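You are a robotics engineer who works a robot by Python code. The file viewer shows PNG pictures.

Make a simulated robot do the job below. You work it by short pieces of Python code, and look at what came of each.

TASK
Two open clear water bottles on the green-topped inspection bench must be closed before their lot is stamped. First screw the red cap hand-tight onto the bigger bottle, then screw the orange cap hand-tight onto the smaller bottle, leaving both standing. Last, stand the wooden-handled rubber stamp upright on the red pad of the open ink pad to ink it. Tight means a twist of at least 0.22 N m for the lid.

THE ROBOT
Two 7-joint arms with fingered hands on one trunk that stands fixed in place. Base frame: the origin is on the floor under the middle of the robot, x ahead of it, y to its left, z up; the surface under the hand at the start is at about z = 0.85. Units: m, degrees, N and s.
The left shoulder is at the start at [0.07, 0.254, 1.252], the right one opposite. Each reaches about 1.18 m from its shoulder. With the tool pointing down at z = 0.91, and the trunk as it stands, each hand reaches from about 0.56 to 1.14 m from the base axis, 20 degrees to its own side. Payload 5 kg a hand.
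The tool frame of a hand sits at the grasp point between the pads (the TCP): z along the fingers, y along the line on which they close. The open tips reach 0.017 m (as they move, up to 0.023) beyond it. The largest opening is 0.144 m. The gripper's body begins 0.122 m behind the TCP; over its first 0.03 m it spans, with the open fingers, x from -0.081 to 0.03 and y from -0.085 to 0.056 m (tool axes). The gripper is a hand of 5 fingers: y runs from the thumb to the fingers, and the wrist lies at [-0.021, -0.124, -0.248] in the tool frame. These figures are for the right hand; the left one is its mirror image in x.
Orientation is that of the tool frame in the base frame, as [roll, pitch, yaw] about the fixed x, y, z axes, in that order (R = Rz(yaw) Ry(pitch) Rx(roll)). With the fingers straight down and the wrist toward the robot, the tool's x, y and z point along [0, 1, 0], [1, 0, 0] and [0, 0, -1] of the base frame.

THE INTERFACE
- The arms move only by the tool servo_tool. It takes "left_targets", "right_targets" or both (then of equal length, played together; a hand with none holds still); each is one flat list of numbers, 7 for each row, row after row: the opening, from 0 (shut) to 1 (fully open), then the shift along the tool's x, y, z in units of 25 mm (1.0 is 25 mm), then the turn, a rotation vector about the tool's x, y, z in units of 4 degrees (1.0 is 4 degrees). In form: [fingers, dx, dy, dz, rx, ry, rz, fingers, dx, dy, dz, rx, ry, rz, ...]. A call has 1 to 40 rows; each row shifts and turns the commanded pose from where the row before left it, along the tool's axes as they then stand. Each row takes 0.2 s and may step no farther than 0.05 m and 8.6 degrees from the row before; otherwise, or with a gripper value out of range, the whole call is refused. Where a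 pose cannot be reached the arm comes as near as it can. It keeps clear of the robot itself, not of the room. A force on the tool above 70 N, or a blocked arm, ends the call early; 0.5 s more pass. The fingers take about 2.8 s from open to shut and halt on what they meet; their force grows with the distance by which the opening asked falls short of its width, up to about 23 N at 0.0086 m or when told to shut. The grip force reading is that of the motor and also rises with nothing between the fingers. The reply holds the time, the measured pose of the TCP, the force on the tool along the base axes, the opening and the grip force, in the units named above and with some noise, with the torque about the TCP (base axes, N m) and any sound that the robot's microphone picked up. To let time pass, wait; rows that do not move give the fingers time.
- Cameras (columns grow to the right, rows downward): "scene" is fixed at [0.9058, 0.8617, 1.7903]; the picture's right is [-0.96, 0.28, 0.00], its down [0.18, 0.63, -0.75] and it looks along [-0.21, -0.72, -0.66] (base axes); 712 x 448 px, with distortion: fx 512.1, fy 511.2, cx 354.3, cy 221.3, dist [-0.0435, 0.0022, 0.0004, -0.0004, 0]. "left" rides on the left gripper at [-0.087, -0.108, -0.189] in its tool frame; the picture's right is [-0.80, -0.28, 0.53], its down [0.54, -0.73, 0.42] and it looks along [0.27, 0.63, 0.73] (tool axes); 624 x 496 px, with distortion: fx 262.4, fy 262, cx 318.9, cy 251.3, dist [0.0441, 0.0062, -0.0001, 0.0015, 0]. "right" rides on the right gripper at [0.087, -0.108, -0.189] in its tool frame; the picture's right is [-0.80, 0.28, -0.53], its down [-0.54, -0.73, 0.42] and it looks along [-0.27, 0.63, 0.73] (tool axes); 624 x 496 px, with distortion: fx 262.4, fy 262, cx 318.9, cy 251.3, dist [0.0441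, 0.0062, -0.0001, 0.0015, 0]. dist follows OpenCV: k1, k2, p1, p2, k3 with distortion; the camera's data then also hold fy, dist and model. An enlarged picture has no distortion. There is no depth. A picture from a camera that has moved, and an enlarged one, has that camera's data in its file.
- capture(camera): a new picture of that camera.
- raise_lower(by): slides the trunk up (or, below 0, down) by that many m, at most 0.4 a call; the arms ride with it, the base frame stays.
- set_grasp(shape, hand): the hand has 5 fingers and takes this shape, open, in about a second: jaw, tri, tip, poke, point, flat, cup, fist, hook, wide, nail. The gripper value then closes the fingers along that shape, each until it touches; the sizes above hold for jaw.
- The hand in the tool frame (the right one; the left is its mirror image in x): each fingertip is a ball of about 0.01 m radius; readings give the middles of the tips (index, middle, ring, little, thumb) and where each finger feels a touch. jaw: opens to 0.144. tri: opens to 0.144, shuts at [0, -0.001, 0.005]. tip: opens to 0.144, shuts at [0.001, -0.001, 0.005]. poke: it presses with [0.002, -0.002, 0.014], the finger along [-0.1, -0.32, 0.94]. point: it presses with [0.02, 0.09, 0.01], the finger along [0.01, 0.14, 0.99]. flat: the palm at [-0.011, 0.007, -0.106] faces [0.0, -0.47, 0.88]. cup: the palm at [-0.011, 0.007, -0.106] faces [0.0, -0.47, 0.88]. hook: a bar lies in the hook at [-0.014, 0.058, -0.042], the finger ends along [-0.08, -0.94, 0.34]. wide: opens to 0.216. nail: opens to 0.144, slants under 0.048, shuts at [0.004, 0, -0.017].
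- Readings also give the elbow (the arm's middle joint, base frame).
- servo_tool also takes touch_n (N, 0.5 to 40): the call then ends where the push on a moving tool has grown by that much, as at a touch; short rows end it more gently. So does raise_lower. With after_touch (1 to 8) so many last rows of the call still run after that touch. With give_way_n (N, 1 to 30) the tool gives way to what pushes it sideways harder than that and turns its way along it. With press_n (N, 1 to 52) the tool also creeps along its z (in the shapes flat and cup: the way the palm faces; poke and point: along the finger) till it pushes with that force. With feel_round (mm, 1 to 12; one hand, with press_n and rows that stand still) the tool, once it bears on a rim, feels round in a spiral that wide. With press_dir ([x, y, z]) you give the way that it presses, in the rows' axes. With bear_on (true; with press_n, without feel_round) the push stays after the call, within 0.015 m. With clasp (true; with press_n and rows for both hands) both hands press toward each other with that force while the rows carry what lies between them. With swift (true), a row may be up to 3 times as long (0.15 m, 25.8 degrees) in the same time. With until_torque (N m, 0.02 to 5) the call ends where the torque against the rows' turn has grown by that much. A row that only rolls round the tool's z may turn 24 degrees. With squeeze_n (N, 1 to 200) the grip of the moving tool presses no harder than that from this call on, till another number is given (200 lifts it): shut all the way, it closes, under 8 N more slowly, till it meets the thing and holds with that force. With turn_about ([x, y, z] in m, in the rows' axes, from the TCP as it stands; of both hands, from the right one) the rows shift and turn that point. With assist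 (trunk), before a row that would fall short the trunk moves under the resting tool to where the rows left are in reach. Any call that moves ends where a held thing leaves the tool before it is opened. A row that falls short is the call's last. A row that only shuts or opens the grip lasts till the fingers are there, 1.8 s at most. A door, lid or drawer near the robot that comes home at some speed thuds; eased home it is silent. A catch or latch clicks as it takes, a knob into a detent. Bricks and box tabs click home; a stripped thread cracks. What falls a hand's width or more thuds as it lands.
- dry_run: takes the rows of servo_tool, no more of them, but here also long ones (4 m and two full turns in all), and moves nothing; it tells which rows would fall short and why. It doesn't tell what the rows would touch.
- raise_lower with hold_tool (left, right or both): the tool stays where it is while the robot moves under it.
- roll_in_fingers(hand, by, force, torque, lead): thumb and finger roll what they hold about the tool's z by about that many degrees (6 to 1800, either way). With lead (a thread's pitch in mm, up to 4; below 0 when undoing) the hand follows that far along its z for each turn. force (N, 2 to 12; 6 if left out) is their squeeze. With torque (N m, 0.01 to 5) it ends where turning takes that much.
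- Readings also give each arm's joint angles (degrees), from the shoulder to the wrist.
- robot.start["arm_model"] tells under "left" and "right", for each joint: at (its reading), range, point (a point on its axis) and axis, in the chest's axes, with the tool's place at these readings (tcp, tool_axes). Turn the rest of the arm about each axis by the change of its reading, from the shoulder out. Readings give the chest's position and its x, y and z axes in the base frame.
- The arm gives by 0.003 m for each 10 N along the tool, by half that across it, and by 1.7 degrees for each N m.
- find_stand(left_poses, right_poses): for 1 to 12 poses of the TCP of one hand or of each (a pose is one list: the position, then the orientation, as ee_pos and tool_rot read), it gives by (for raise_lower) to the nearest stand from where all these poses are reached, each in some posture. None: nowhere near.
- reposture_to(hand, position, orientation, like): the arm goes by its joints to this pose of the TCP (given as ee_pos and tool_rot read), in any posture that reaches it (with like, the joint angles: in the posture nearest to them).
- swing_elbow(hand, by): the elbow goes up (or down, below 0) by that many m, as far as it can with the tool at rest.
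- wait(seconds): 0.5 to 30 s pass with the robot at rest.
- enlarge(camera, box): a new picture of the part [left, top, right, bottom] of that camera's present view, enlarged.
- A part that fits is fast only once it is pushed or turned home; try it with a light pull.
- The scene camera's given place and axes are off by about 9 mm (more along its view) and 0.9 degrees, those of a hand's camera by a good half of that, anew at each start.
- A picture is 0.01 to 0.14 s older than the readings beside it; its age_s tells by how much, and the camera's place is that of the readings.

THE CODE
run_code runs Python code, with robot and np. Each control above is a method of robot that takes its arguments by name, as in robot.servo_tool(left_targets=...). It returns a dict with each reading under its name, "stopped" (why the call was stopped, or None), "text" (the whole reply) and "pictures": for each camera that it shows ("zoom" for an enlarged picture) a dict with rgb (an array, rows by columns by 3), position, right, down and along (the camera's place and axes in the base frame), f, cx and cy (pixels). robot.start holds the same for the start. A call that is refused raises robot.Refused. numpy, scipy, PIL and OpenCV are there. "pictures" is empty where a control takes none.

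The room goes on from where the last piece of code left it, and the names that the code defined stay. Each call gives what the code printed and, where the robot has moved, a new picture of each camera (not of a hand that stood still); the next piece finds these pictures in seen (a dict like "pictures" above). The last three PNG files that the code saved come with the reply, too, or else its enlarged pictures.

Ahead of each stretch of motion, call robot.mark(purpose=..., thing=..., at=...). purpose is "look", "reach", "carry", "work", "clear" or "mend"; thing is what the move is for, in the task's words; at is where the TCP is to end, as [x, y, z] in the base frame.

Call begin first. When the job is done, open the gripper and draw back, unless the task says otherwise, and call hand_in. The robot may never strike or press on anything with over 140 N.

Request:
begin()

```text
The code runs in /workdir/runs/start0.
time: 0.0
left_ee_pos: [0.6622, 0.5076, 1.3062]
left_tool_rot: [-179.9, 0.1, 90.1]
left_ft_force: [-0.4, -0.3, 0.0]
left_moment: [0.01, 0.0, -0.03]
left_gripper_width: 0.1435
left_finger_force: 0.3
left_shape: jaw
left_fingertips: [[-0.0091, 0.0814, 0.0052], [0.0156, 0.0815, 0.0059], [0.0388, 0.0836, -0.0002], [0.0614, 0.0796, -0.0264], [-0.0012, -0.0838, 0.0026]]
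left_joint angles: [69.2, 56.5, -14.6, 103.1, 65.0, -115.5, 21.1]
left_elbow: [0.3291, 0.6393, 1.1892]
right_ee_pos: [0.8245, -0.1045, 1.2823]
right_tool_rot: [-179.8, 0.1, 90.0]
right_ft_force: [0.6, 0.0, 0.0]
right_moment: [-0.03, -0.03, -0.02]
right_gripper_width: 0.1437
right_finger_force: 0.0
right_shape: jaw
right_fingertips: [[0.0084, 0.0811, 0.0049], [-0.0166, 0.0831, 0.0054], [-0.0391, 0.0837, 0.0002], [-0.0617, 0.0799, -0.0264], [-0.0008, -0.0826, 0.0034]]
right_joint angles: [107.4, 31.3, -79.7, 88.7, -106.8, 89.3, -124.1]
right_elbow: [0.4663, -0.4679, 1.3855]
trunk travel left (down, up): [-0.35, 0.59]
chest position: [0.0076, 0.0023, 1.2519]
chest axes: [[1.0, 0.0004, -0.0059], [-0.0004, 1.0, -0.0015], [0.0059, 0.0015, 1.0]]
at 0 s; pictures: scene, right, left
```

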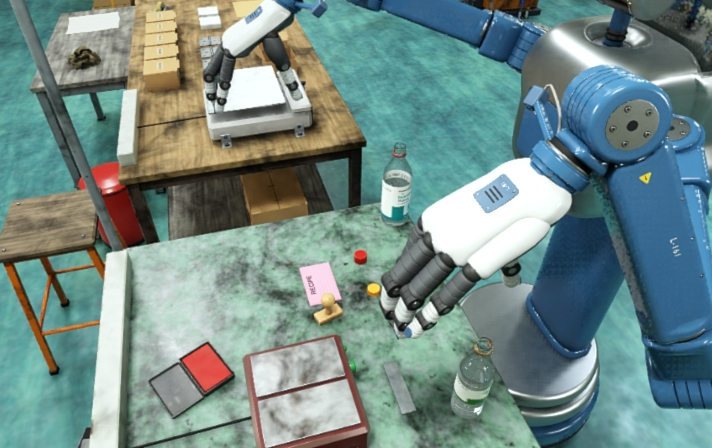

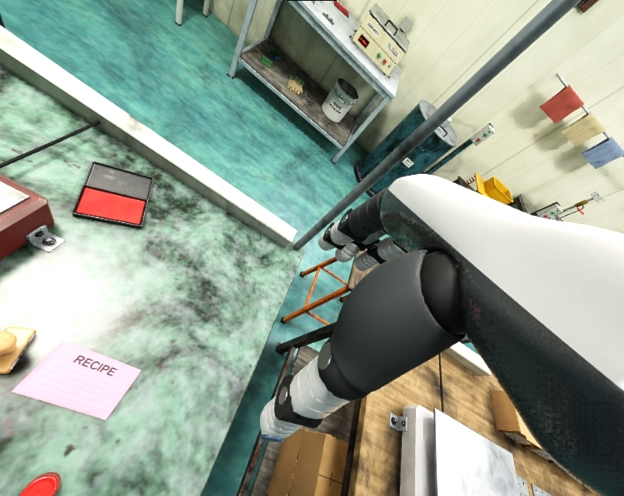

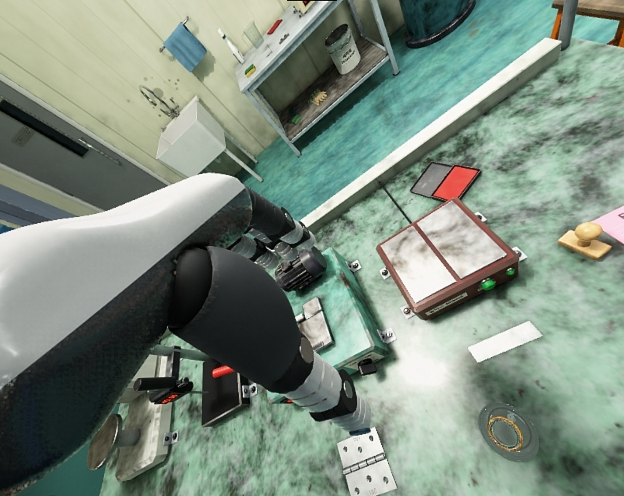

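```python
import numpy as np, cv2
from PIL import Image
print(robot.start.keys())
P=robot.start['pictures']
for k,v in P.items():
    print(k,{a:(b if a!='rgb' else b.shape) for a,b in v.items()})
print(robot.start['arm_model'])
z1=robot.enlarge(camera='scene',box=[330,130,450,250])['pictures']['zoom']
z2=robot.enlarge(camera='scene',box=[295,235,405,335])['pictures']['zoom']
z3=robot.enlarge(camera='scene',box=[420,325,530,435])['pictures']['zoom']
for i,z in enumerate([z1,z2,z3]):
    print({a:(b if a!='rgb' else b.shape) for a,b in z.items()})
    Image.fromarray(z['rgb']).save(f'z{i}.png')
```

```text
dict_keys(['stopped', 'text', 'time', 'left_ee_pos', 'left_tool_rot', 'left_ft_force', 'left_moment', 'left_gripper_width', 'left_finger_force', 'left_shape', 'left_fingertips', 'left_joint angles', 'left_elbow', 'right_ee_pos', 'right_tool_rot', 'right_ft_force', 'right_moment', 'right_gripper_width', 'right_finger_force', 'right_shape', 'right_fingertips', 'right_joint angles', 'right_elbow', 'trunk travel left (down, up)', 'chest position', 'chest axes', 'pictures', 'arm_model'])
scene {'position': array([0.9058, 0.8617, 1.7903]), 'right': array([-0.9606,  0.2778,  0.    ]), 'down': array([ 0.1829,  0.6325, -0.7526]), 'along': array([-0.2091, -0.723 , -0.6584]), 'f': 512.1, 'cx': 354.3, 'cy': 221.3, 'fy': 511.2, 'dist': array([-0.0435,  0.0022,  0.0004, -0.0004,  0.    ]), 'model': 'radial', 'age_s': 0.039, 'rgb': (448, 712, 3)}
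right {'position': array([ 0.717 , -0.019 ,  1.4705]), 'right': array([ 0.2859, -0.7953,  0.5346]), 'down': array([-0.7256, -0.5441, -0.4213]), 'along': array([ 0.6259, -0.2674, -0.7326]), 'f': 262.4, 'cx': 318.9, 'cy': 251.3, 'fy': 262.0, 'dist': array([ 0.0441,  0.0062, -0.0001,  0.0015,  0.    ]), 'model': 'radial', 'age_s': 0.036, 'rgb': (496, 624, 3)}
left {'position': array([0.5539, 0.4201, 1.4929]), 'right': array([-0.284 , -0.7979, -0.5316]), 'down': array([-0.7275,  0.5405, -0.4225]), 'along': array([ 0.6246,  0.2667, -0.734 ]), 'f': 262.4, 'cx': 318.9, 'cy': 251.3, 'fy': 262.0, 'dist': array([ 0.0441,  0.0062, -0.0001,  0.0015,  0.    ]), 'model': 'radial', 'age_s': 0.03, 'rgb': (496, 624, 3)}
{'left': {'at': [69.16, 56.48, -14.58, 103.12, 64.97, -115.55, 21.06], 'range': [[-66.0, 170.0], [-23.0, 147.0], [-147.0, 147.0], [2.0, 144.0], [-164.0, 164.0], [-115.0, 115.0], [-172.0, 172.0]], 'point': [[0.0626, 0.1698, 0.0011], [0.0626, 0.2518, 0.0012], [0.1352, 0.3689, -0.0258], [0.3235, 0.6372, -0.0594], [0.4013, 0.6196, 0.0588], [0.5201, 0.5238, 0.3099], [0.5536, 0.5239, 0.2663]], 'axis': [[0.0, -1.0, -0.0015], [0.3502, -0.0014, 0.9367], [-0.5172, -0.834, 0.1921], [0.6676, -0.5336, -0.5192], [-0.4041, 0.3259, -0.8547], [-0.2841, -0.9329, -0.2214], [-0.6102, -0.0022, 0.7923]], 'slides': [False, False, False, False, False, False, False], 'tcp': [0.647, 0.5031, 0.0629], 'tool_axes': [[-0.0006, 1.0, 0.0023], [0.9999, 0.0006, 0.0105], [0.0105, 0.0023, -0.9999]]}, 'right': {'at': [107.43, 31.31, -79.66, 88.66, -106.84, 89.33, -124.07], 'range': [[-66.0, 170.0], [-23.0, 147.0], [-147.0, 147.0], [2.0, 144.0], [-164.0, 164.0], [-115.0, 115.0], [-172.0, 172.0]], 'point': [[0.0626, -0.1736, 0.0006], [0.0626, -0.2556, 0.0004], [0.1768, -0.3287, 0.0369], [0.4586, -0.4695, 0.1336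], [0.5491, -0.3741, 0.1887], [0.6816, -0.131, 0.2869], [0.7152, -0.1309, 0.2433]], 'axis': [[0.0, -1.0, -0.0015], [0.3052, 0.0015, -0.9523], [0.8136, -0.5201, 0.26], [-0.3891, -0.1548, 0.9081], [0.4509, 0.8276, 0.3343], [-0.6562, 0.5613, -0.5044], [0.6103, 0.0015, -0.7922]], 'slides': [False, False, False, False, False, False, False], 'tcp': [0.8085, -0.1092, 0.0401], 'tool_axes': [[0.0001, 1.0, 0.002], [0.9999, -0.0001, 0.0106], [0.0106, 0.002, -0.9999]]}}
{'position': array([0.9058, 0.8617, 1.7903]), 'right': array([-0.9606,  0.2778,  0.    ]), 'down': array([ 0.1829,  0.6325, -0.7526]), 'along': array([-0.2091, -0.723 , -0.6584]), 'f': 1907.6, 'cx': 222.2, 'cy': 341.7, 'age_s': 0.039, 'rgb': (449, 712, 3)}
{'position': array([0.9058, 0.8617, 1.7903]), 'right': array([-0.9606,  0.2778,  0.    ]), 'down': array([ 0.1829,  0.6325, -0.7526]), 'along': array([-0.2091, -0.723 , -0.6584]), 'f': 2289.1, 'cx': 375.1, 'cy': -61.6, 'age_s': 0.039, 'rgb': (449, 712, 3)}
{'position': array([0.9058, 0.8617, 1.7903]), 'right': array([-0.9606,  0.2778,  0.    ]), 'down': array([ 0.1829,  0.6325, -0.7526]), 'along': array([-0.2091, -0.723 , -0.6584]), 'f': 2041.9, 'cx': -130.3, 'cy': -415.4, 'age_s': 0.039, 'rgb': (449, 712, 3)}
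at 0 s; pictures: z0.png, z1.png, z2.png
```

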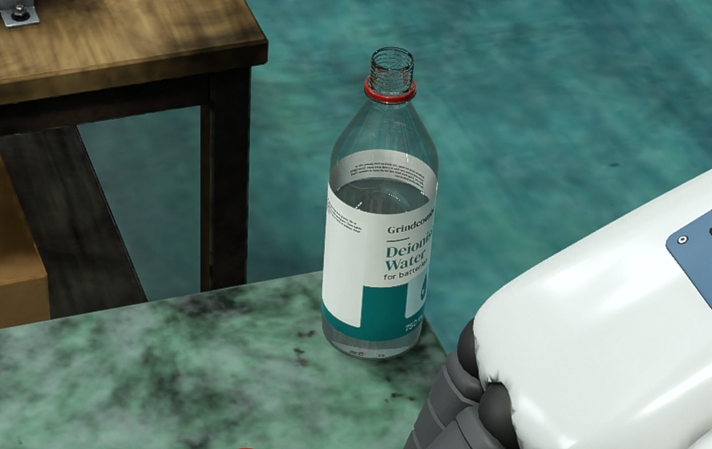

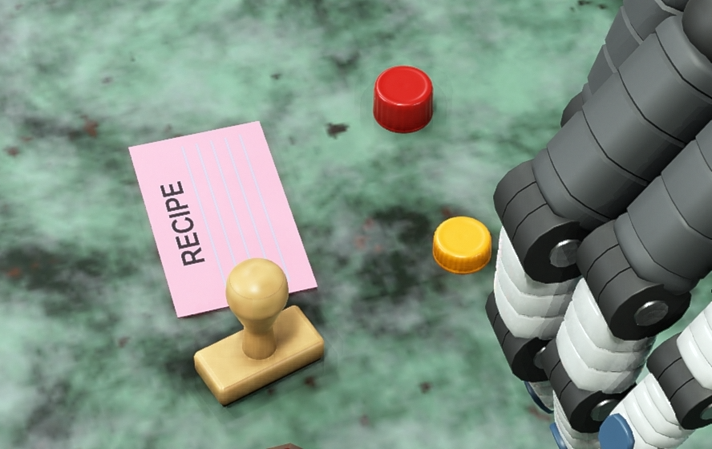

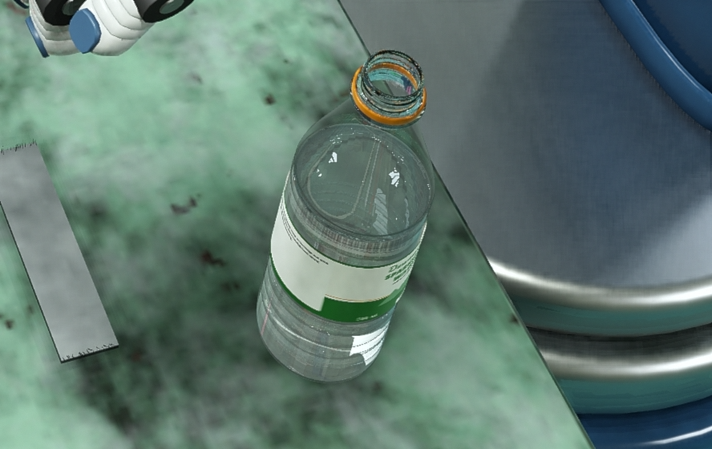

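```python
from scipy.spatial.transform import Rotation as Rot
def ray(c,u,v):
    if 'dist' in c and c.get('dist') is not None:
        K=np.array([[c['f'],0,c['cx']],[0,c.get('fy',c['f']),c['cy']],[0,0,1]])
        x,y=cv2.undistortPoints(np.array([[[u,v]]],float),K,np.array(c['dist'],float))[0,0]
    else:
        x,y=(u-c['cx'])/c['f'],(v-c['cy'])/c['f']
    d=np.array(c['right'])*x+np.array(c['down'])*y+np.array(c['along'])
    return np.array(c['position']),d/np.linalg.norm(d)
def atz(c,u,v,z):
    o,d=ray(c,u,v); return o+d*(z-o[2])/d[2]
def tri(*obs):
    A=np.zeros((3,3));b=np.zeros(3);rs=[]
    for c,u,v in obs:
        o,d=ray(c,u,v);M=np.eye(3)-np.outer(d,d);A+=M;b+=M@o;rs.append((o,M))
    p=np.linalg.solve(A,b)
    return p,[float(np.linalg.norm(M@(p-o))) for o,M in rs]
def proj(c,p):
    p=np.atleast_2d(p)-c['position']
    q=np.stack([p@c['right'],p@c['down'],p@c['along']],1)
    if 'dist' in c:
        K=np.array([[c['f'],0,c['cx']],[0,c.get('fy',c['f']),c['cy']],[0,0,1]])
        return cv2.projectPoints(q,np.zeros(3),np.zeros(3),K,np.array(c['dist'],float))[0][:,0]
    return q[:,:2]/q[:,2:]*c['f']+[c['cx'],c['cy']]
def zoom(cam,box,name=None):
    z=robot.enlarge(camera=cam,box=[int(b) for b in box])['pictures']['zoom']
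    if name: Image.fromarray(z['rgb']).save(name+'.png')
    return z
np.set_printoptions(precision=4,suppress=True)
l1=zoom('left',[465,390,555,475],'l1')
l2=zoom('left',[545,195,624,275],'l2')
r1=zoom('right',[0,310,160,496],'r1')
```

```text
at 0 s; pictures: l1.png, l2.png, r1.png
```

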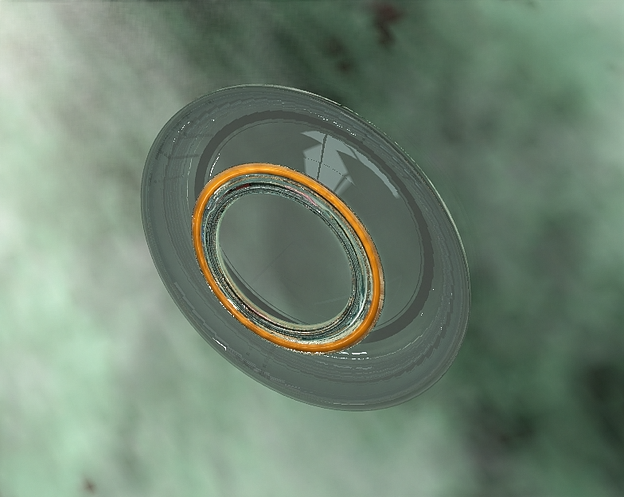

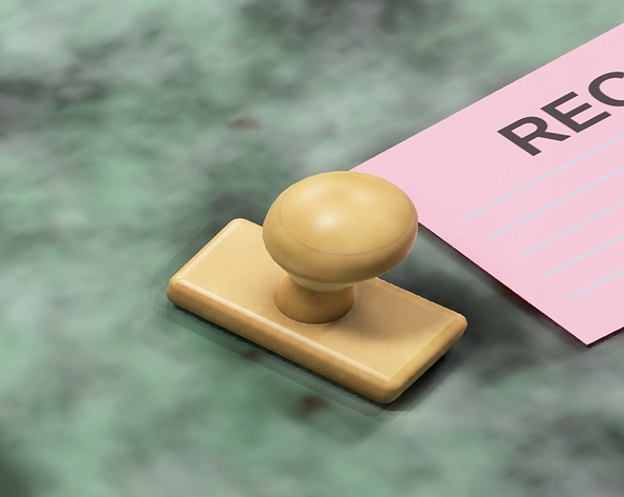

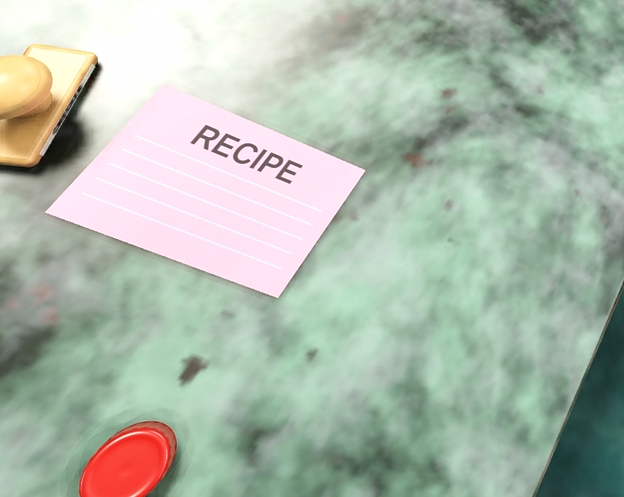

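```python
s4=zoom('scene',[140,330,245,425],'s4')
l3=zoom('left',[400,150,490,215],'l3')
r2=zoom('right',[65,152,165,235],'r2')
```

```text
at 0 s; pictures: s4.png, l3.png, r2.png
```

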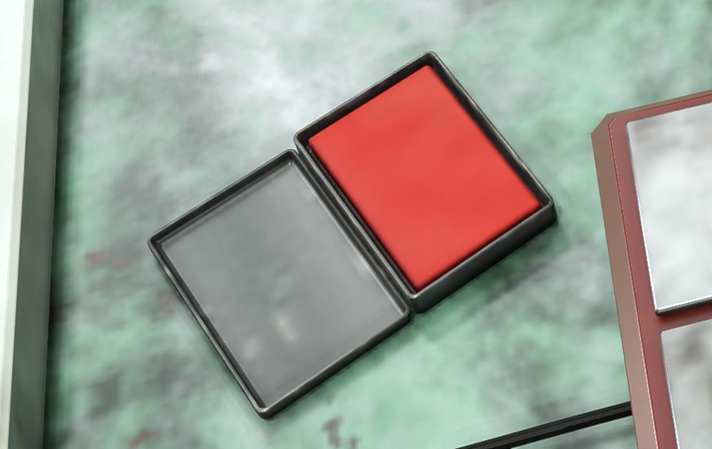

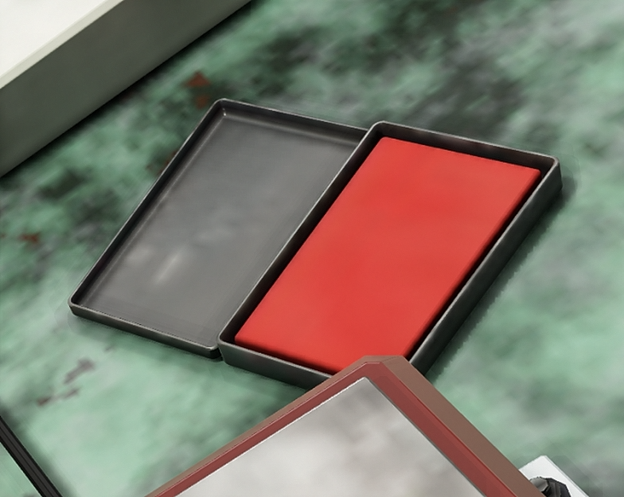

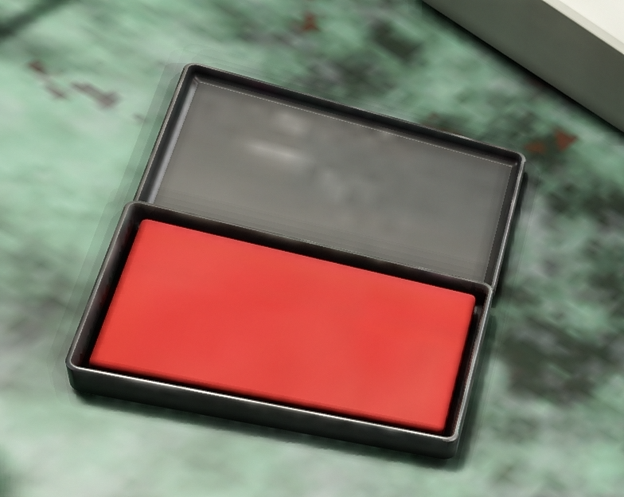

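```python
S=P['scene'];L=P['left'];Rr=P['right']
pts={
'padA':[(s4,428,66),(l3,540,169),(r2,445,431)],
'padB':[(s4,542,207),(r2,90,362)],
'padC':[(s4,414,291),(l3,235,343),(r2,143,220)],
'padD':[(s4,308,143),(l3,383,138),(r2,475,294)],
'card1':[(z2,129,147),(r1,365,171)],
'card2':[(z2,259,121),(r1,279,297)],
'card3':[(z2,317,287),(r1,46,213),(l2,588,345)],
'card4':[(z2,178,317),(r1,166,85)],
'ringS':[(z3,389,95),(l1,288,258)],
'topS':[(z3,392,76),(l1,285,259)],
'redtop':[(z2,403,85),(r1,125,468)],
'knob':[(z2,257,288),(l2,340,226)],
}
for k,v in pts.items():
    print(k,*tri(*v))
    if len(v)==3:
        print('   LR',*tri(v[1],v[2]))
for n,(c,u,v,z) in {'orange':(z2,462,237,.862),'red':(z2,403,85,.868),'big base':(z1,372,326,.85),'small base':(z3,320,322,.85)}.items():
    print(n,atz(c,u,v,z))
```

```text
padA [1.0169 0.1631 0.8699] [0.015532362429802264, 0.008081110216270655, 0.0084737436798631]
   LR [1.0134 0.1676 0.8626] [0.0018441321104817657, 0.0018441321104816371]
padB [0.9743 0.2484 0.8768] [0.011266249518639287, 0.01126624951863876]
padC [1.0286 0.278  0.8694] [0.01739324234861467, 0.009150892749505537, 0.008992331356635633]
   LR [1.0238 0.2834 0.8625] [0.0011883971038388523, 0.0011883971038389146]
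padD [1.0711 0.1903 0.8696] [0.01600491961313318, 0.00820588904127697, 0.008384648661257725]
   LR [1.0669 0.1949 0.8633] [0.001045358687298419, 0.0010453586872984455]
card1 [ 0.7825 -0.0137  0.8715] [0.011005120203562006, 0.01100512020356214]
card2 [ 0.7094 -0.014   0.8725] [0.010234588703508019, 0.010234588703508173]
card3 [0.7055 0.1116 0.8617] [0.015496660290401743, 0.008123178462850137, 0.009502962322764624]
   LR [0.6995 0.1155 0.8526] [0.0025625969384796966, 0.0025625969384800783]
card4 [0.7821 0.1087 0.8693] [0.010895712321030133, 0.010895712321029991]
ringS [0.5461 0.4414 1.0613] [0.010080709025327938, 0.010080709025327855]
topS [0.5468 0.441  1.0745] [0.01026709409716901, 0.010267094097169029]
redtop [ 0.6305 -0.0003  0.8938] [0.009778609768249473, 0.009778609768249309]
knob [0.7515 0.1481 0.9138] [0.011492103582406701, 0.011492103582406876]
orange [0.6338 0.0888 0.862 ]
red [ 0.6329 -0.0247  0.868 ]
big base [ 0.4934 -0.1567  0.85  ]
small base [0.5471 0.4237 0.85  ]
at 0 s; pictures: none, as the robot has not moved
```

```python
s5=zoom('scene',[235,325,425,448],'s5')
l4=zoom('left',[365,190,555,370],'l4')
s6=zoom('scene',[340,240,400,305],'s6')
```

```text
at 0 s; pictures: s5.png, l4.png, s6.png
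```

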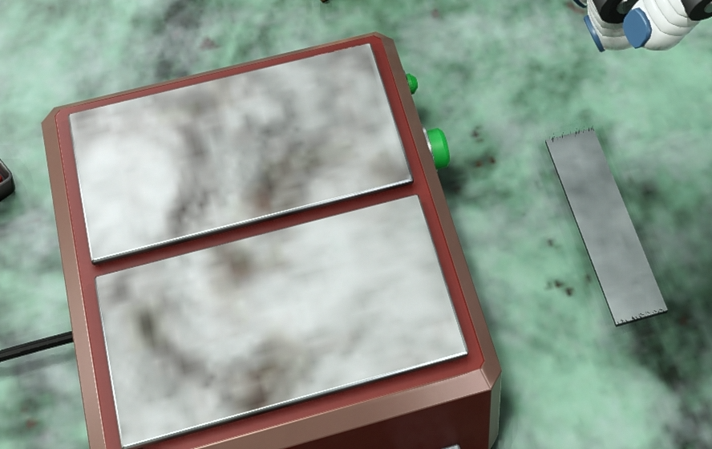

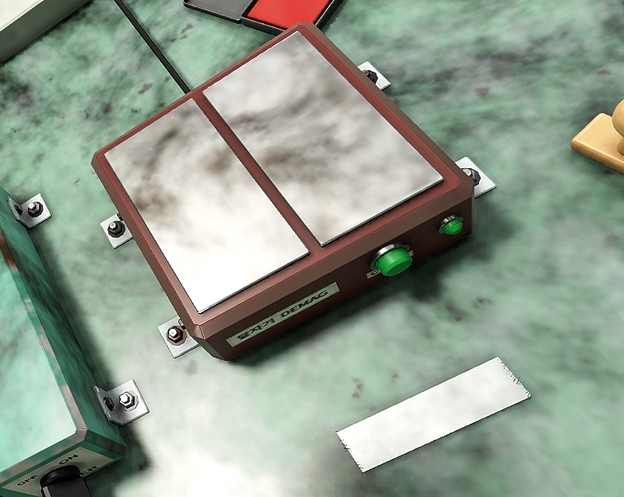

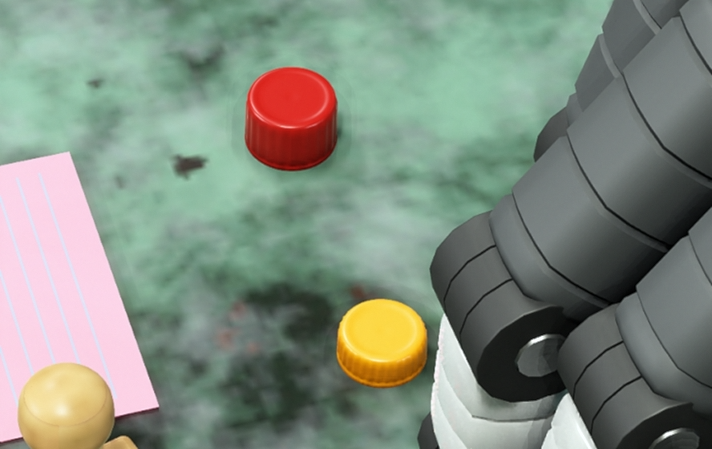

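```python
from scipy.optimize import least_squares
for z in (z1,z2,z3,s4,s5,s6,S): z['cam']='scene'
for z in (l1,l2,l3,l4,L): z['cam']='left'
for z in (r1,r2,Rr): z['cam']='right'
pts.update({
'p1':[(s5,69,114),(l4,298,31)],
'p2':[(s5,370,43),(l4,444,178)],
'p3':[(s5,412,180),(l4,322,243)],
'p4':[(s5,92,260),(l4,203,92)],
'p5':[(s5,96,277),(l4,192,97)],
'p6':[(s5,417,195),(l4,309,251)],
'p7':[(s5,466,353),(l4,199,311)],
'p8':[(s5,121,446),(l4,104,154)],
'st1':[(s5,546,141),(l4,498,357)],
'st2':[(s5,594,128),(l4,531,396)],
'st3':[(s5,667,310),(l4,363,471)],
'st4':[(s5,616,324),(l4,337,432)],
'spot':[(s6,187,165),(r1,191,369)],
'spot2':[(s6,95,82),(r1,312,354)],
})
del pts['knob'],pts['topS']
ontable={'card1':.0005,'card2':.0005,'card3':.0005,'card4':.0005,'st1':.001,'st2':.001,'st3':.001,'st4':.001,'spot':0,'spot2':0}
known={}
CAL={k:np.zeros(6) for k in('scene','left','right')}
def corr(c,cal=None):
    x=(cal or CAL)[c['cam']]
    M=np.stack([c['right'],c['down'],c['along']],1)
    U,_,Vt=np.linalg.svd(M);M=U@Vt
    M2=M@Rot.from_rotvec(x[3:]).as_matrix()
    d={k:v for k,v in c.items()}
    d['position']=np.array(c['position'])+M@x[:3];d['right'],d['down'],d['along']=M2.T
    return d
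def BA(verbose=True):
    global CAL,ZT
    names=list(pts)
    p0=[tri(*[(corr(c),u,v) for c,u,v in pts[n]])[0] if len(pts[n])>1 else known[n][0] for n in names]
    rays={}
    for n in names:
        for i,(c,u,v) in enumerate(pts[n]):
            o,d=ray(c,u,v);M=np.stack([c['right'],c['down'],c['along']],1);U,_,Vt=np.linalg.svd(M);M=U@Vt
            rays[n,i]=(o,M,M.T@d,c['cam'],max(1.5/c['f'],0.001))
    def res(x):
        cal={k:x[6*i:6*i+6] for i,k in enumerate(('scene','left','right'))}
        RR={k:Rot.from_rotvec(cal[k][3:]).as_matrix() for k in cal}
        zt=x[18];X=x[19:].reshape(-1,3);r=[]
        for k,sp,sa in(('scene',.007,.6),('left',.003,.35),('right',.003,.35)):
            r+=list(cal[k][:3]/sp)+list(cal[k][3:]/np.radians(sa))
        r.append((zt-ZPRIOR[0])/ZPRIOR[1])
        for j,n in enumerate(names):
            for i in range(len(pts[n])):
                o,M,d,k,s=rays[n,i]
                q=(M@RR[k]).T@(X[j]-o-M@cal[k][:3]);nq=np.linalg.norm(q);q/=nq
                r+=list((q-d)/np.hypot(s,(0.0004 if k!='scene' else 0)/nq))
            if n in ontable:r.append((X[j,2]-zt-ontable[n])/.0005)
            if n in known:r+=list((X[j]-known[n][0])/known[n][1])
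        return np.array(r)
    x0=np.r_[CAL['scene'],CAL['left'],CAL['right'],.85,np.ravel(p0)]
    s=least_squares(res,x0,x_scale=0.001,loss='soft_l1',f_scale=2)
    x=s.x;CAL={k:x[6*i:6*i+6] for i,k in enumerate(('scene','left','right'))};ZT=x[18]
    if verbose:
        print('cost',s.cost,'zt',ZT)
        for k in CAL:print(k,CAL[k][:3]*1000,np.degrees(CAL[k][3:]))
        for n in names:
            if len(pts[n])>1:
                p,e=tri(*[(corr(c),u,v) for c,u,v in pts[n]]);print(n,p,np.round(np.array(e)*1000,1))
ZPRIOR=(.85,.004)
BA()
def T(*obs): return tri(*[(corr(c),u,v) for c,u,v in obs])
def Z(c,u,v,z): return atz(corr(c),u,v,z)
print('knob',T((z2,257,288),(l2,340,226)))
print('topS',T((z3,392,76),(l1,285,259)))
```

```text
cost 7.194245585493045 zt 0.8525904015222265
scene [ 6.3473  7.9708 -6.1288] [-0.1208  0.54   -0.3104]
left [ 1.6067 -0.3576 -1.3026] [ 0.1021  0.0918 -0.0833]
right [-0.2296 -0.5081  2.1103] [-0.083   0.2907  0.1766]
padA [1.015  0.1637 0.8629] [0.6 0.6 0.3]
padB [0.972  0.2531 0.8628] [0.4 0.4]
padC [1.0276 0.2792 0.8612] [1.5 0.9 0.7]
padD [1.0696 0.1908 0.8624] [0.2 0.4 0.3]
card1 [ 0.7764 -0.0128  0.8537] [0. 0.]
card2 [ 0.7017 -0.0132  0.8531] [0.3 0.3]
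card3 [0.7013 0.1127 0.8529] [0.3 0.4 0.2]
card4 [0.7765 0.1123 0.8526] [0. 0.]
ringS [0.5368 0.4449 1.048 ] [0.1 0.1]
redtop [0.6207 0.0008 0.8735] [0. 0.]
p1 [0.9275 0.2749 0.9403] [0.3 0.3]
p2 [0.761  0.2747 0.9408] [0.1 0.1]
p3 [0.7618 0.3629 0.94  ] [0.7 0.7]
p4 [0.9279 0.3627 0.9388] [0.4 0.4]
p5 [0.9276 0.373  0.9409] [0.3 0.3]
p6 [0.7615 0.3729 0.9406] [0.1 0.1]
p7 [0.7617 0.4613 0.9398] [0.2 0.2]
p8 [0.9281 0.4609 0.9397] [0.7 0.7]
st1 [0.6646 0.3083 0.8534] [0. 0.]
st2 [0.635  0.3089 0.8552] [0.1 0.1]
st3 [0.6355 0.427  0.8546] [0.2 0.2]
st4 [0.6649 0.4271 0.8548] [0.2 0.2]
spot [0.6606 0.0035 0.8515] [0.3 0.3]
spot2 [ 0.6829 -0.0472  0.852 ] [0.1 0.1]
knob (array([0.7433, 0.1548, 0.9137]), [6.301756678329958e-05, 6.301756678316058e-05])
topS (array([0.5375, 0.4445, 1.0614]), [0.00040598562703482444, 0.00040598562703473136])
at 0 s; pictures: none, as the robot has not moved
```

```python
def zoom(cam,box,name=None):
    z=robot.enlarge(camera=cam,box=[int(b) for b in box])['pictures']['zoom'];z['cam']=cam
    if name: Image.fromarray(z['rgb']).save(name+'.png')
    return z
def circ(c,r,n=90,ax=None):
    t=np.linspace(0,2*np.pi,n)
    a,b=(np.array([1.,0,0]),np.array([0,1.,0])) if ax is None else ax
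    return np.array(c)+r*(np.cos(t)[:,None]*a+np.sin(t)[:,None]*b)
def overlay(z,curves,name,k=2,crop=None):
    im=cv2.resize(z['rgb'],None,fx=k,fy=k,interpolation=cv2.INTER_CUBIC).copy()
    cols=[(255,0,255),(0,255,255),(255,255,0),(0,0,255),(0,255,0),(255,128,0)]
    for i,cv in enumerate(curves):
        q=(proj(corr(z),cv)+.5)*k-.5
        for p in q: cv2.circle(im,(int(round(p[0])),int(round(p[1]))),1,cols[i%6],-1)
    if crop is not None: im=im[crop[1]*k:crop[3]*k,crop[0]*k:crop[2]*k]
    Image.fromarray(im).save(name+'.png')
s7=zoom('scene',[385,136,415,166],'s7')
s8=zoom('scene',[378,196,414,232],'s8')
s9=zoom('scene',[468,332,500,362],'s9')
print(s7['f'],s8['f'],s9['f'])
```

```text
7608.9 6364.5 7524.8
at 0 s; pictures: s7.png, s8.png, s9.png
```

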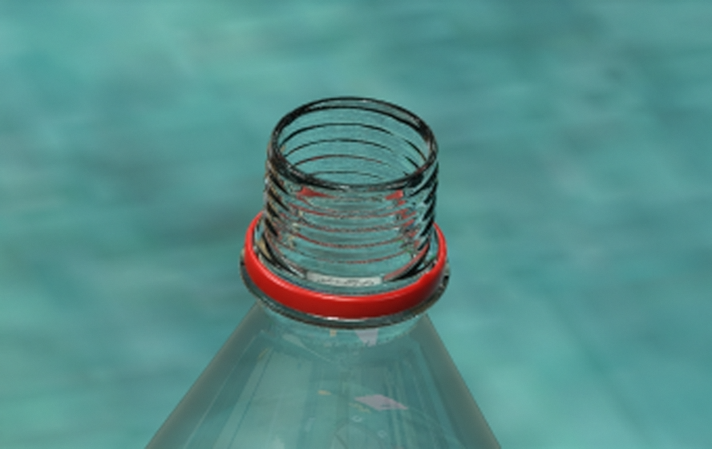

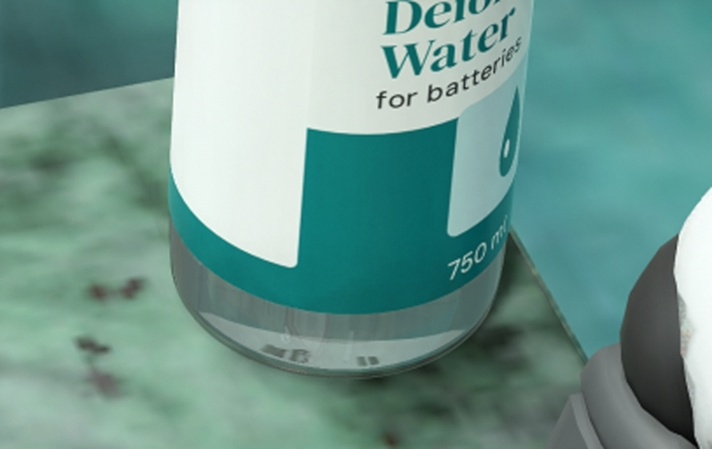

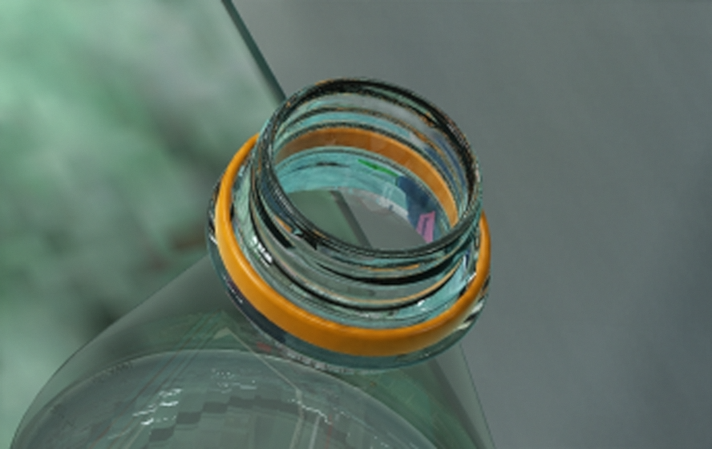

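```python
def fitcirc(c,px,z):
    X=np.array([Z(c,u,v,z)[:2] for u,v in px])
    s=least_squares(lambda p:np.linalg.norm(X-p[:2],axis=1)-p[2],[*X.mean(0),.02])
    return s.x,np.abs(s.fun).max()
def axis_z(c,u,v,xy):
    o,d=ray(corr(c),u,v);t=((np.array(xy[:2])-o[:2])@d[:2])/(d[:2]@d[:2]);p=o+t*d
    return p
foot=[(171,262),(182,305),(215,340),(270,367),(340,378),(410,368),(460,343),(490,305)]
fb=fitcirc(s8,foot,ZT+.005);print('big foot',fb)
print('big mouth',axis_z(s7,352,143,fb[0]))
zb=axis_z(s7,352,143,fb[0])[2]
print('big mouth circ',fitcirc(s7,[(267,143),(352,96),(438,148),(352,191),(290,112),(415,178)],zb))
print('big ring',axis_z(s7,346,257,fb[0]))
foots=[(257,310),(265,345),(290,370),(325,381),(360,371),(380,348)]
fs=fitcirc(z3,foots,ZT+.008);print('small foot',fs)
print('small mouth',axis_z(s9,367,168,[.537,.4447]))
print('small mouth circ',fitcirc(s9,[(254,160),(345,77),(482,178),(385,260),(290,230),(450,110)],1.0615))
# caps
redb=[(247,143),(262,161),(291,170),(320,163),(336,143)]
print('red foot',fitcirc(s6,redb,ZT))
print('red top',axis_z(s6,292,97,fitcirc(s6,redb,ZT)[0]))
orb=[(337,355),(352,378),(382,388),(412,379),(427,357)]
print('or foot',fitcirc(s6,orb,ZT))
print('or top',axis_z(s6,382,330,fitcirc(s6,orb,ZT)[0]))
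# bench edges
print('edge',Z(s8,512,232,ZT),Z(s8,583,358,ZT),Z(s8,0,107,ZT),Z(s8,172,77,ZT),Z(z3,340,0,ZT),Z(z3,593,448,ZT))
# stamp base top corners
for n,(a,b) in {'a':((194,354),(168,283)),'b':((300,306),(466,318)),'c':((324,341),(390,390)),'d':((222,392),(168,283))}.items():
    print(n,Z(z2,*a,ZT+.014))
for p in [(238,218),(168,283),(390,390),(466,318)]:print(Z(l2,*p,ZT+.014))
```

```text
big foot (array([ 0.4843, -0.126 ,  0.0362]), np.float64(0.00014052256501884824))
big mouth [ 0.4848 -0.1262  1.0945]
big mouth circ (array([ 0.4847, -0.1261,  0.0142]), np.float64(0.00047533777786008813))
big ring [ 0.4843 -0.126   1.0719]
small foot (array([0.5387, 0.4459, 0.0302]), np.float64(0.0006152134289509927))
small mouth [0.5376 0.4442 1.0624]
small mouth circ (array([0.537 , 0.4436, 0.0131]), np.float64(0.0006092955662179711))
red foot (array([0.6201, 0.0012, 0.0167]), np.float64(0.000185785566764525))
red top [0.6203 0.0011 0.8736]
or foot (array([0.6203, 0.1101, 0.0157]), np.float64(0.00020256739029219512))
or top [0.6206 0.11   0.8646]
edge [ 0.4384 -0.1329  0.8526] [ 0.4386 -0.0883  0.8526] [ 0.5368 -0.2066  0.8526] [ 0.4949 -0.2064  0.8526] [0.4377 0.2668 0.8526] [0.439  0.536  0.8526]
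a [0.7758 0.1492 0.8666]
b [0.7163 0.1338 0.8666]
c [0.7105 0.1592 0.8666]
d [0.7678 0.1762 0.8666]
[0.7757 0.1493 0.8666]
[0.7681 0.1766 0.8666]
[0.7109 0.1601 0.8666]
[0.7191 0.1324 0.8666]
at 0 s; pictures: none, as the robot has not moved
```

```python
AM=robot.start['arm_model']
CH_P=np.array(robot.start['chest position']);CH_R=np.array(robot.start['chest axes']).T
def fk(hand,q,dz=0,full=False):
    m=AM[hand];R=np.eye(3);t=np.zeros(3);js=[];axs=[]
    for i in range(7):
        p=np.array(m['point'][i]);a=np.array(m['axis'][i]);a=a/np.linalg.norm(a)
        js.append(R@p+t);axs.append(R@a)
        Ri=Rot.from_rotvec(a*np.radians(q[i]-m['at'][i])).as_matrix()
        t=t+R@(p-Ri@p);R=R@Ri
    p=R@np.array(m['tcp'])+t;Rt=R@np.array(m['tool_axes']).T
    o=CH_P+[0,0,dz]
    p=CH_R@p+o;Rt=CH_R@Rt
    if full:return p,Rt,np.array([CH_R@j+o for j in js]),np.array([CH_R@a for a in axs])
    return p,Rt
for h in('left','right'):
    p,Rt,js,axs=fk(h,robot.start[h+'_joint angles'],full=True)
    print(h,p,robot.start[h+'_ee_pos']);print(Rt);print(js)
def Rdown(yaw):  # yaw=0: wrist toward robot; yaw = heading of tool y
    return Rot.from_euler('xyz',[180,0,90+yaw],degrees=True).as_matrix()
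def Rside(hand,head,pitch=0): # tool z heading, index finger on top
    h=np.radians(head);pt=np.radians(pitch)
    z=np.array([np.cos(h)*np.cos(pt),np.sin(h)*np.cos(pt),-np.sin(pt)])
    y=np.array([np.sin(h),-np.cos(h),0])*(1 if hand=='right' else -1)
    return np.stack([np.cross(y,z),y,z],1)
def ik(hand,p,R,q0,dz=0,iters=60,lam=1e-3,mid=0.0):
    q=np.array(q0,float);rg=np.array(AM[hand]['range'])
    for it in range(iters):
        pp,RR,js,axs=fk(hand,q,dz,True)
        U,_,Vt=np.linalg.svd(RR);RR=U@Vt
        e=np.r_[p-pp,0.3*Rot.from_matrix(R@RR.T).as_rotvec()]
        if np.linalg.norm(e)<2e-4 and (mid==0 or it>15):break
        J=np.vstack([np.cross(axs,pp-js).T,0.3*axs.T])
        free=np.ones(7,bool)
        for _ in range(3):
            Jf=J*free
            Ji=Jf.T@np.linalg.inv(Jf@Jf.T+lam*np.eye(6))
            dq=np.degrees(Ji@e)
            if mid:
                x=(q-rg.mean(1))/((rg[:,1]-rg[:,0])/2)
                dq+=(np.eye(7)-np.linalg.pinv(Jf)@Jf)@(-mid*x**7*free)
            hit=((q<=rg[:,0]+1e-6)&(dq<0))|((q>=rg[:,1]-1e-6)&(dq>0))
            if not (hit&free).any():break
            free&=~hit
        dq*=min(1,15/max(np.abs(dq).max(),1e-9))
        q=np.clip(q+dq,rg[:,0],rg[:,1])
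    return q,np.linalg.norm(e)
BIG=np.array([.4845,-.126,1.0945]);SM=np.array([.5375,.4443,1.062])
RED=np.array([.6202,.0011,.8736]);OR=np.array([.6205,.110,.8646])
for dz in(0,.1,.2):
  for h in('left','right'):
    for nm,B in(('big',BIG),('small',SM)):
        q0,e=ik(h,B,Rdown(0),robot.start[h+'_joint angles'],dz,200,mid=5)
        out=[]
        for sg in(1,-1):
            q=q0.copy();last=None
            for a in range(0,271,10):
                q,e=ik(h,B,Rdown(sg*a),q,dz,40,mid=5)
                if e>2e-3:break
                last=sg*a
            out.append(last)
        print(dz,h,nm,out,np.round(q0))
```

```text
left [0.6549 0.5057 1.3106] [0.6622, 0.5076, 1.3062]
[[-0.0013  1.      0.0055]
 [ 1.      0.0014 -0.    ]
 [-0.      0.0055 -1.    ]]
[[0.0701 0.1721 1.2524]
 [0.0701 0.2541 1.2524]
 [0.1425 0.3712 1.2248]
 [0.3304 0.6396 1.1899]
 [0.4089 0.6223 1.3076]
 [0.5292 0.5269 1.5582]
 [0.5625 0.5269 1.5144]]
right [ 0.8161 -0.1061  1.2866] [0.8245, -0.1045, 1.2823]
[[-0.0018  1.      0.0036]
 [ 1.      0.0019 -0.    ]
 [-0.      0.0036 -1.    ]]
[[ 0.0703 -0.1713  1.2524]
 [ 0.0703 -0.2533  1.2523]
 [ 0.1848 -0.3263  1.2882]
 [ 0.4673 -0.4667  1.3833]
 [ 0.5581 -0.3711  1.4375]
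 [ 0.691  -0.1276  1.5343]
 [ 0.7243 -0.1276  1.4904]]
0 left big [110, -270] [ 103.    9.  -86.  126.   70. -103.  114.]
0 left small [130, -220] [  4.  69.  17. 136.  65. -91.  36.]
0 right big [None, None] [  98.   47.  -80.  144. -109.   99.  -86.]
0 right small [None, None] [  99.  -23.  -90.   80. -117.   93.  -78.]
0.1 left big [90, -270] [  89.    9.  -91.  128.   56. -106.  114.]
0.1 left small [110, -220] [ -7.  60.  17. 136.  53. -85.  31.]
0.1 right big [None, None] [  86.   46.  -86.  144. -124.   98.  -85.]
0.1 right small [None, None] [  83.  -23.  -90.   80. -133.   96.  -80.]
0.2 left big [60, -270] [  72.   10.  -92.  126.   37. -110.  107.]
0.2 left small [110, -220] [-14.  53.  13. 133.  43. -77.  27.]
0.2 right big [None, None] [  77.   47.  -96.  144. -144.   94.  -83.]
0.2 right small [None, None] [  67.  -23.  -90.   77. -149.   96.  -84.]
at 0 s; pictures: none, as the robot has not moved
```

```python
def interp(p0,R0,p1,R1,n):
    rv=Rot.from_matrix(R1@R0.T).as_rotvec()
    return [(p0+(p1-p0)*t,Rot.from_rotvec(rv*t).as_matrix()@R0) for t in np.linspace(0,1,n+1)[1:]]
def follow(h,q,poses,dz=0,mid=3):
    worst=0
    for p,R in poses:
        q,e=ik(h,p,R,q,dz,30,mid=mid);worst=max(worst,e)
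    return q,worst
def st(h):
    return np.array(robot.start[h+'_ee_pos']),Rot.from_euler('xyz',robot.start[h+'_tool_rot'],degrees=True).as_matrix()
for h,cap,B in(('right',RED,BIG),('right',OR,SM),('left',RED,BIG),('left',OR,SM)):
  for y0 in(0,45,90,130):
    p0,R0=st(h)
    q,w=follow(h,robot.start[h+'_joint angles'],interp(p0,R0,cap,Rdown(y0),15))
    q1,w1=follow(h,q,interp(cap,Rdown(y0),B,Rdown(y0),15))
    qq=q1;last=None
    for a in range(0,361,10):
        qq,e=ik(h,B,Rdown(y0-a),qq,0,40,mid=3)
        if e>2e-3:break
        last=y0-a
    print(h,B[:2],y0,np.round(q),round(w,4),np.round(q1),round(w1,4),'to',last)
for h,B,heads in(('right',BIG,(30,45,60,75,90)),('left',SM,(-30,-45,-60,-75,-90)),('left',BIG,(-60,-75,-90,-110))):
  for hd in heads:
   for pit in (0,15):
    p0,R0=st(h);tg=np.array([B[0],B[1],.955])
    q,w=follow(h,robot.start[h+'_joint angles'],interp(p0,R0,tg,Rside(h,hd,pit),25))
    js=fk(h,q,0,True)[2]
    print(h,B[:2],hd,pit,np.round(q),round(w,4),'elbow',js[3].round(2),'wrist',js[5].round(2))
```

```text
right [ 0.4845 -0.126 ] 0 [  92.   27. -110.  121. -136.   80.  -75.] 0.0 [ 115.   47.  -97.  144. -106.   88.  -82.] 0.0185 to None
right [ 0.4845 -0.126 ] 45 [  86.   38. -103.  119. -129.   51. -130.] 0.0 [ 106.   62.  -91.  143.  -99.   63. -138.] 0.0 to 45
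right [ 0.4845 -0.126 ] 90 [ 118.   18. -147.  107. -164.  -14. -104.] 0.0386 [ 148.   29. -147.  133. -164.  -15.  -92.] 0.1259 to None
right [ 0.4845 -0.126 ] 130 [ 115.   12. -147.   95. -164.  -41. -130.] 0.1143 [ 147.   18. -147.  119. -164.  -51. -115.] 0.1319 to None
right [0.5375 0.4443] 0 [  93.   11. -112.  112. -132.   80.  -69.] 0.0 [  99.  -23.  -90.   80. -117.   93.  -78.] 0.024 to None
right [0.5375 0.4443] 45 [  86.   24. -104.  112. -131.   53. -121.] 0.0 [ 103.  -16.  -94.   84. -110.   64. -116.] 0.0 to 15
right [0.5375 0.4443] 90 [ 114.   10. -139.  107.  -90.    5. -172.] 0.0419 [  97.  -12.  -90.   81.  -90.   52. -172.] 0.0405 to None
right [0.5375 0.4443] 130 [ 114.   -2. -147.   88. -164.  -43. -122.] 0.0977 [ 124.  -23. -130.   68. -164.  -51.  -94.] 0.0468 to None
left [ 0.4845 -0.126 ] 0 [ 73.  30. -90. 122.  36. -91.  91.] 0.0 [117.   9. -98. 126.  77. -88. 118.] 0.0 to -270
left [ 0.4845 -0.126 ] 45 [  93.   14. -110.  111.   64. -101.  144.] 0.0 [ 132.   -5. -108.  113.  106.  -90.  151.] 0.0 to -265
left [ 0.4845 -0.126 ] 90 [ 113.   -5. -134.   95.  111.  -82.  172.] 0.0 [ 140.  -16. -121.   98.  139.  -89.  170.] 0.0 to -270
left [ 0.4845 -0.126 ] 130 [ 114.  -10. -147.   77.  147.  -83.  172.] 0.053 [ 143.  -21. -138.   88.  164.  -90.  172.] 0.0714 to None
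left [0.5375 0.4443] 0 [ 62.  44. -79. 127.  32. -88.  80.] 0.0 [ 77.  95. -68. 136.  72. -68.  45.] 0.0 to -220
left [0.5375 0.4443] 45 [  88.   29. -106.  119.   54. -103.  137.] 0.0 [ 111.   82. -103.  138.   61.  -99.   97.] 0.0 to -215
left [0.5375 0.4443] 90 [  85.   22. -101.  104.   77. -115.  172.] 0.0018 [ 128.   65. -125.  129.   82. -112.  146.] 0.0012 to -220
left [0.5375 0.4443] 130 [ 114.    2. -147.   85.  138.  -82.  172.] 0.0536 [ 140.   50. -147.  114.  110. -103.  172.] 0.0537 to None
right [ 0.4845 -0.126 ] 30 0 [ 103.   11. -147.  144. -164.  115.   64.] 0.1299 elbow [ 0.53 -0.32  1.33] wrist [ 0.3  -0.11  1.03]
right [ 0.4845 -0.126 ] 30 15 [ 101.   12. -147.  144. -164.  115.   56.] 0.0889 elbow [ 0.53 -0.33  1.31] wrist [ 0.29 -0.11  1.02]
right [ 0.4845 -0.126 ] 45 0 [ -41.   -5.   -5.  143. -151.   15. -125.] 0.0415 elbow [-0.21 -0.21  0.88] wrist [ 0.22 -0.21  0.93]
right [ 0.4845 -0.126 ] 45 15 [ -38.   -7.   -5.  144. -164.   26. -123.] 0.0643 elbow [-0.19 -0.19  0.87] wrist [ 0.24 -0.21  0.95]
right [ 0.4845 -0.126 ] 60 0 [ -35.   18.   -4.  141. -142.   15. -115.] 0.0177 elbow [-0.16 -0.4   0.87] wrist [ 0.25 -0.28  0.93]
right [ 0.4845 -0.126 ] 60 15 [ -31.   26.   -6.  144. -164.   27.  -95.] 0.0405 elbow [-0.12 -0.45  0.87] wrist [ 0.27 -0.28  0.97]
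right [ 0.4845 -0.126 ] 75 0 [ -28.   45.  -10.  136. -128.    4. -110.] 0.0 elbow [-0.06 -0.58  0.94] wrist [ 0.3  -0.33  0.93]
right [ 0.4845 -0.126 ] 75 15 [ -26.   47.   -7.  143. -152.   22.  -90.] 0.0066 elbow [-0.04 -0.59  0.95] wrist [ 0.3  -0.33  1.  ]
right [ 0.4845 -0.126 ] 90 0 [   3.   72.  -46.  130. -128.  -17.  -95.] 0.0 elbow [ 0.1  -0.69  1.08] wrist [ 0.36 -0.37  0.93]
right [ 0.4845 -0.126 ] 90 15 [  -7.   71.  -28.  136. -138.    3.  -89.] 0.0 elbow [ 0.08 -0.69  1.08] wrist [ 0.36 -0.37  1.  ]
left [0.5375 0.4443] -30 0 [ 121.  134. -147.  137.  -30.  -18.  172.] 0.0706 elbow [-0.18  0.6   1.06] wrist [0.24 0.51 1.01]
left [0.5375 0.4443] -30 15 [ 113.  118. -147.  141.  -28.  -38.  172.] 0.0262 elbow [-0.1   0.68  1.15] wrist [0.26 0.48 1.03]
left [0.5375 0.4443] -45 0 [ 125.  134. -147.  129.   29.    1.  112.] 0.0465 elbow [-0.17  0.6   1.05] wrist [0.26 0.56 0.98]
left [0.5375 0.4443] -45 15 [ 118.  122. -147.  133.  -32.  -14.  172.] 0.005 elbow [-0.12  0.66  1.12] wrist [0.28 0.53 1.  ]
left [0.5375 0.4443] -60 0 [ 145.  147. -147.  119.  119.  -33.   16.] 0.0173 elbow [-0.12  0.53  0.92] wrist [0.3  0.61 0.95]
left [0.5375 0.4443] -60 15 [ 128.  126. -147.  124.  125.  -12.   13.] 0.0 elbow [-0.12  0.64  1.07] wrist [0.31 0.59 1.  ]
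left [0.5375 0.4443] -75 0 [ 128.  121. -147.  114.  164.  -32.  -17.] 0.0417 elbow [-0.09  0.66  1.09] wrist [0.33 0.66 0.98]
left [0.5375 0.4443] -75 15 [ 126.  115. -147.  114.  159.  -27.  -18.] 0.0001 elbow [-0.06  0.69  1.12] wrist [0.35 0.65 1.  ]
left [0.5375 0.4443] -90 0 [ 128.  114. -147.  108.  164.  -45.  -15.] 0.0601 elbow [-0.05  0.69  1.12] wrist [0.37 0.69 1.  ]
left [0.5375 0.4443] -90 15 [ 125.  106. -147.  107.  164.  -42.  -22.] 0.0156 elbow [-0.    0.71  1.16] wrist [0.4  0.69 1.02]
left [ 0.4845 -0.126 ] -60 0 [-24.   3. -39. 132. -38. -23. 113.] 0.0552 elbow [-0.1   0.26  0.81] wrist [0.25 0.03 0.93]
left [ 0.4845 -0.126 ] -60 15 [ -3.  16. -56. 138. -39. -58. 119.] 0.0626 elbow [0.06 0.36 0.79] wrist [0.25 0.02 1.  ]
left [ 0.4845 -0.126 ] -75 0 [-12.  17. -40. 132. -12. -23. 106.] 0.0246 elbow [0.   0.37 0.8 ] wrist [0.3  0.08 0.93]
left [ 0.4845 -0.126 ] -75 15 [  1.  23. -49. 139. -14. -48. 109.] 0.0342 elbow [0.1  0.42 0.81] wrist [0.3  0.08 1.  ]
left [ 0.4845 -0.126 ] -90 0 [  2.  29. -44. 129.  16. -18.  96.] 0.0 elbow [0.11 0.46 0.83] wrist [0.36 0.12 0.93]
left [ 0.4845 -0.126 ] -90 15 [ 12.  33. -50. 135.  10. -37. 102.] 0.0003 elbow [0.18 0.49 0.86] wrist [0.36 0.12 1.  ]
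left [ 0.4845 -0.126 ] -110 0 [ 23.  39. -57. 120.  95. -12.  36.] 0.0 elbow [0.24 0.52 0.91] wrist [0.45 0.15 0.93]
left [ 0.4845 -0.126 ] -110 15 [ 28.  40. -57. 126.  57. -25.  70.] 0.0 elbow [0.26 0.53 0.93] wrist [0.45 0.15 1.  ]
at 0 s; pictures: none, as the robot has not moved
```

```python
def rows_from(p0,R0,poses,grips):
    out=[];p,R=p0,R0
    if np.isscalar(grips):grips=[grips]*len(poses)
    for (p1,R1),g in zip(poses,grips):
        d=R.T@(p1-p)/.025;r=np.degrees(Rot.from_matrix(R.T@R1).as_rotvec())/4
        out+=[float(np.clip(g,0,1)),*map(float,d),*map(float,r)];p,R=p1,R1
    return out
def segdist(a,b,c,d):
    t=np.linspace(0,1,30)[:,None];A=a+(b-a)*t;B=c+(d-c)*t
    return np.linalg.norm(A[:,None]-B[None],axis=2).min()
rng=np.random.default_rng(0)
def sols(h,p,R,dz=0,n=25):
    rg=np.array(AM[h]['range']);out=[]
    for i in range(n):
        q,e=ik(h,p,R,rng.uniform(rg[:,0],rg[:,1]),dz,80)
        if e<1e-3:out.append(q)
    return out
for hd,pit in((75,0),(90,0),(90,20),(105,20),(120,20),(120,0)):
    tg=np.array([SM[0],SM[1],.955])
    ss=sols('right',tg,Rside('right',hd,pit))
    print(hd,pit,len(ss))
    ls=[]
    for q in ss:
        js=fk('right',q,0,True)[2]
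        ls.append((segdist(js[3],js[5],np.r_[BIG[:2],.85],BIG),q,js))
    ls.sort(key=lambda x:-x[0])
    for d,q,js in ls[:1]+ls[-1:]:print('  ',round(d,3),q.round(),js[3].round(2),js[5].round(2))
p0,R0=st('left')
poses=[(RED+[0,0,.08],Rdown(60)),(RED,Rdown(60)),(RED+[0,0,.25],Rdown(60)),(BIG+[0,0,.03],Rdown(60)),(BIG,Rdown(60))]+[(BIG,Rdown(60-30*i)) for i in range(1,12)]
print(robot.dry_run(left_targets=rows_from(p0,R0,poses,1))['text'])
```

```text
75 0 8
   0.357 [ -7. -23. -47.  97. -30. -18.  98.] [ 0.04 -0.05  0.83] [0.35 0.24 0.93]
   0.008 [  71.  -10. -116.   97.  -27.  -78. -160.] [ 0.5  -0.14  1.09] [0.35 0.24 0.93]
90 0 17
   0.303 [ -3. -23. -39.  97.  27. -26.  45.] [ 0.07 -0.05  0.83] [0.41 0.2  0.93]
   0.014 [  64.   -0. -107.   97.  142.   52.   15.] [ 0.49 -0.22  1.04] [0.41 0.2  0.93]
90 20 6
   0.298 [  3. -23. -44. 103.  -0. -48.  63.] [ 0.11 -0.05  0.83] [0.41 0.2  1.02]
   0.024 [ 60.   1. -94. 103.  -8. -54. 152.] [ 0.48 -0.23  1.02] [0.41 0.2  1.02]
105 20 14
   0.251 [  9. -23. -38.  99.  24. -54.  43.] [ 0.16 -0.05  0.84] [0.48 0.18 1.02]
   0.034 [  78.    2. -108.   99.  -10.  -34.  172.] [ 0.53 -0.23  1.14] [0.48 0.18 1.02]
120 20 11
   0.21 [ 17. -23. -33.  91.  43. -63.  30.] [ 0.22 -0.05  0.86] [0.55 0.17 1.02]
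   0.027 [ 65.   4. -91.  91.  43. -15. 100.] [ 0.49 -0.25  1.05] [0.55 0.17 1.02]
120 0 12
   0.214 [  13.  -23.  -29.   84. -116.   54. -160.] [ 0.19 -0.05  0.85] [0.55 0.17 0.93]
   0.005 [  54.    4.  -87.   84. -164.   -4.  -52.] [ 0.45 -0.25  0.98] [0.55 0.17 0.93]
every row is in reach
left fingertips at the last pose, as now bent (base frame): [[0.492, -0.046, 1.089], [0.467, -0.045, 1.088], [0.444, -0.044, 1.094], [0.422, -0.047, 1.12], [0.483, -0.21, 1.09]]
at 0 s; pictures: scene
```

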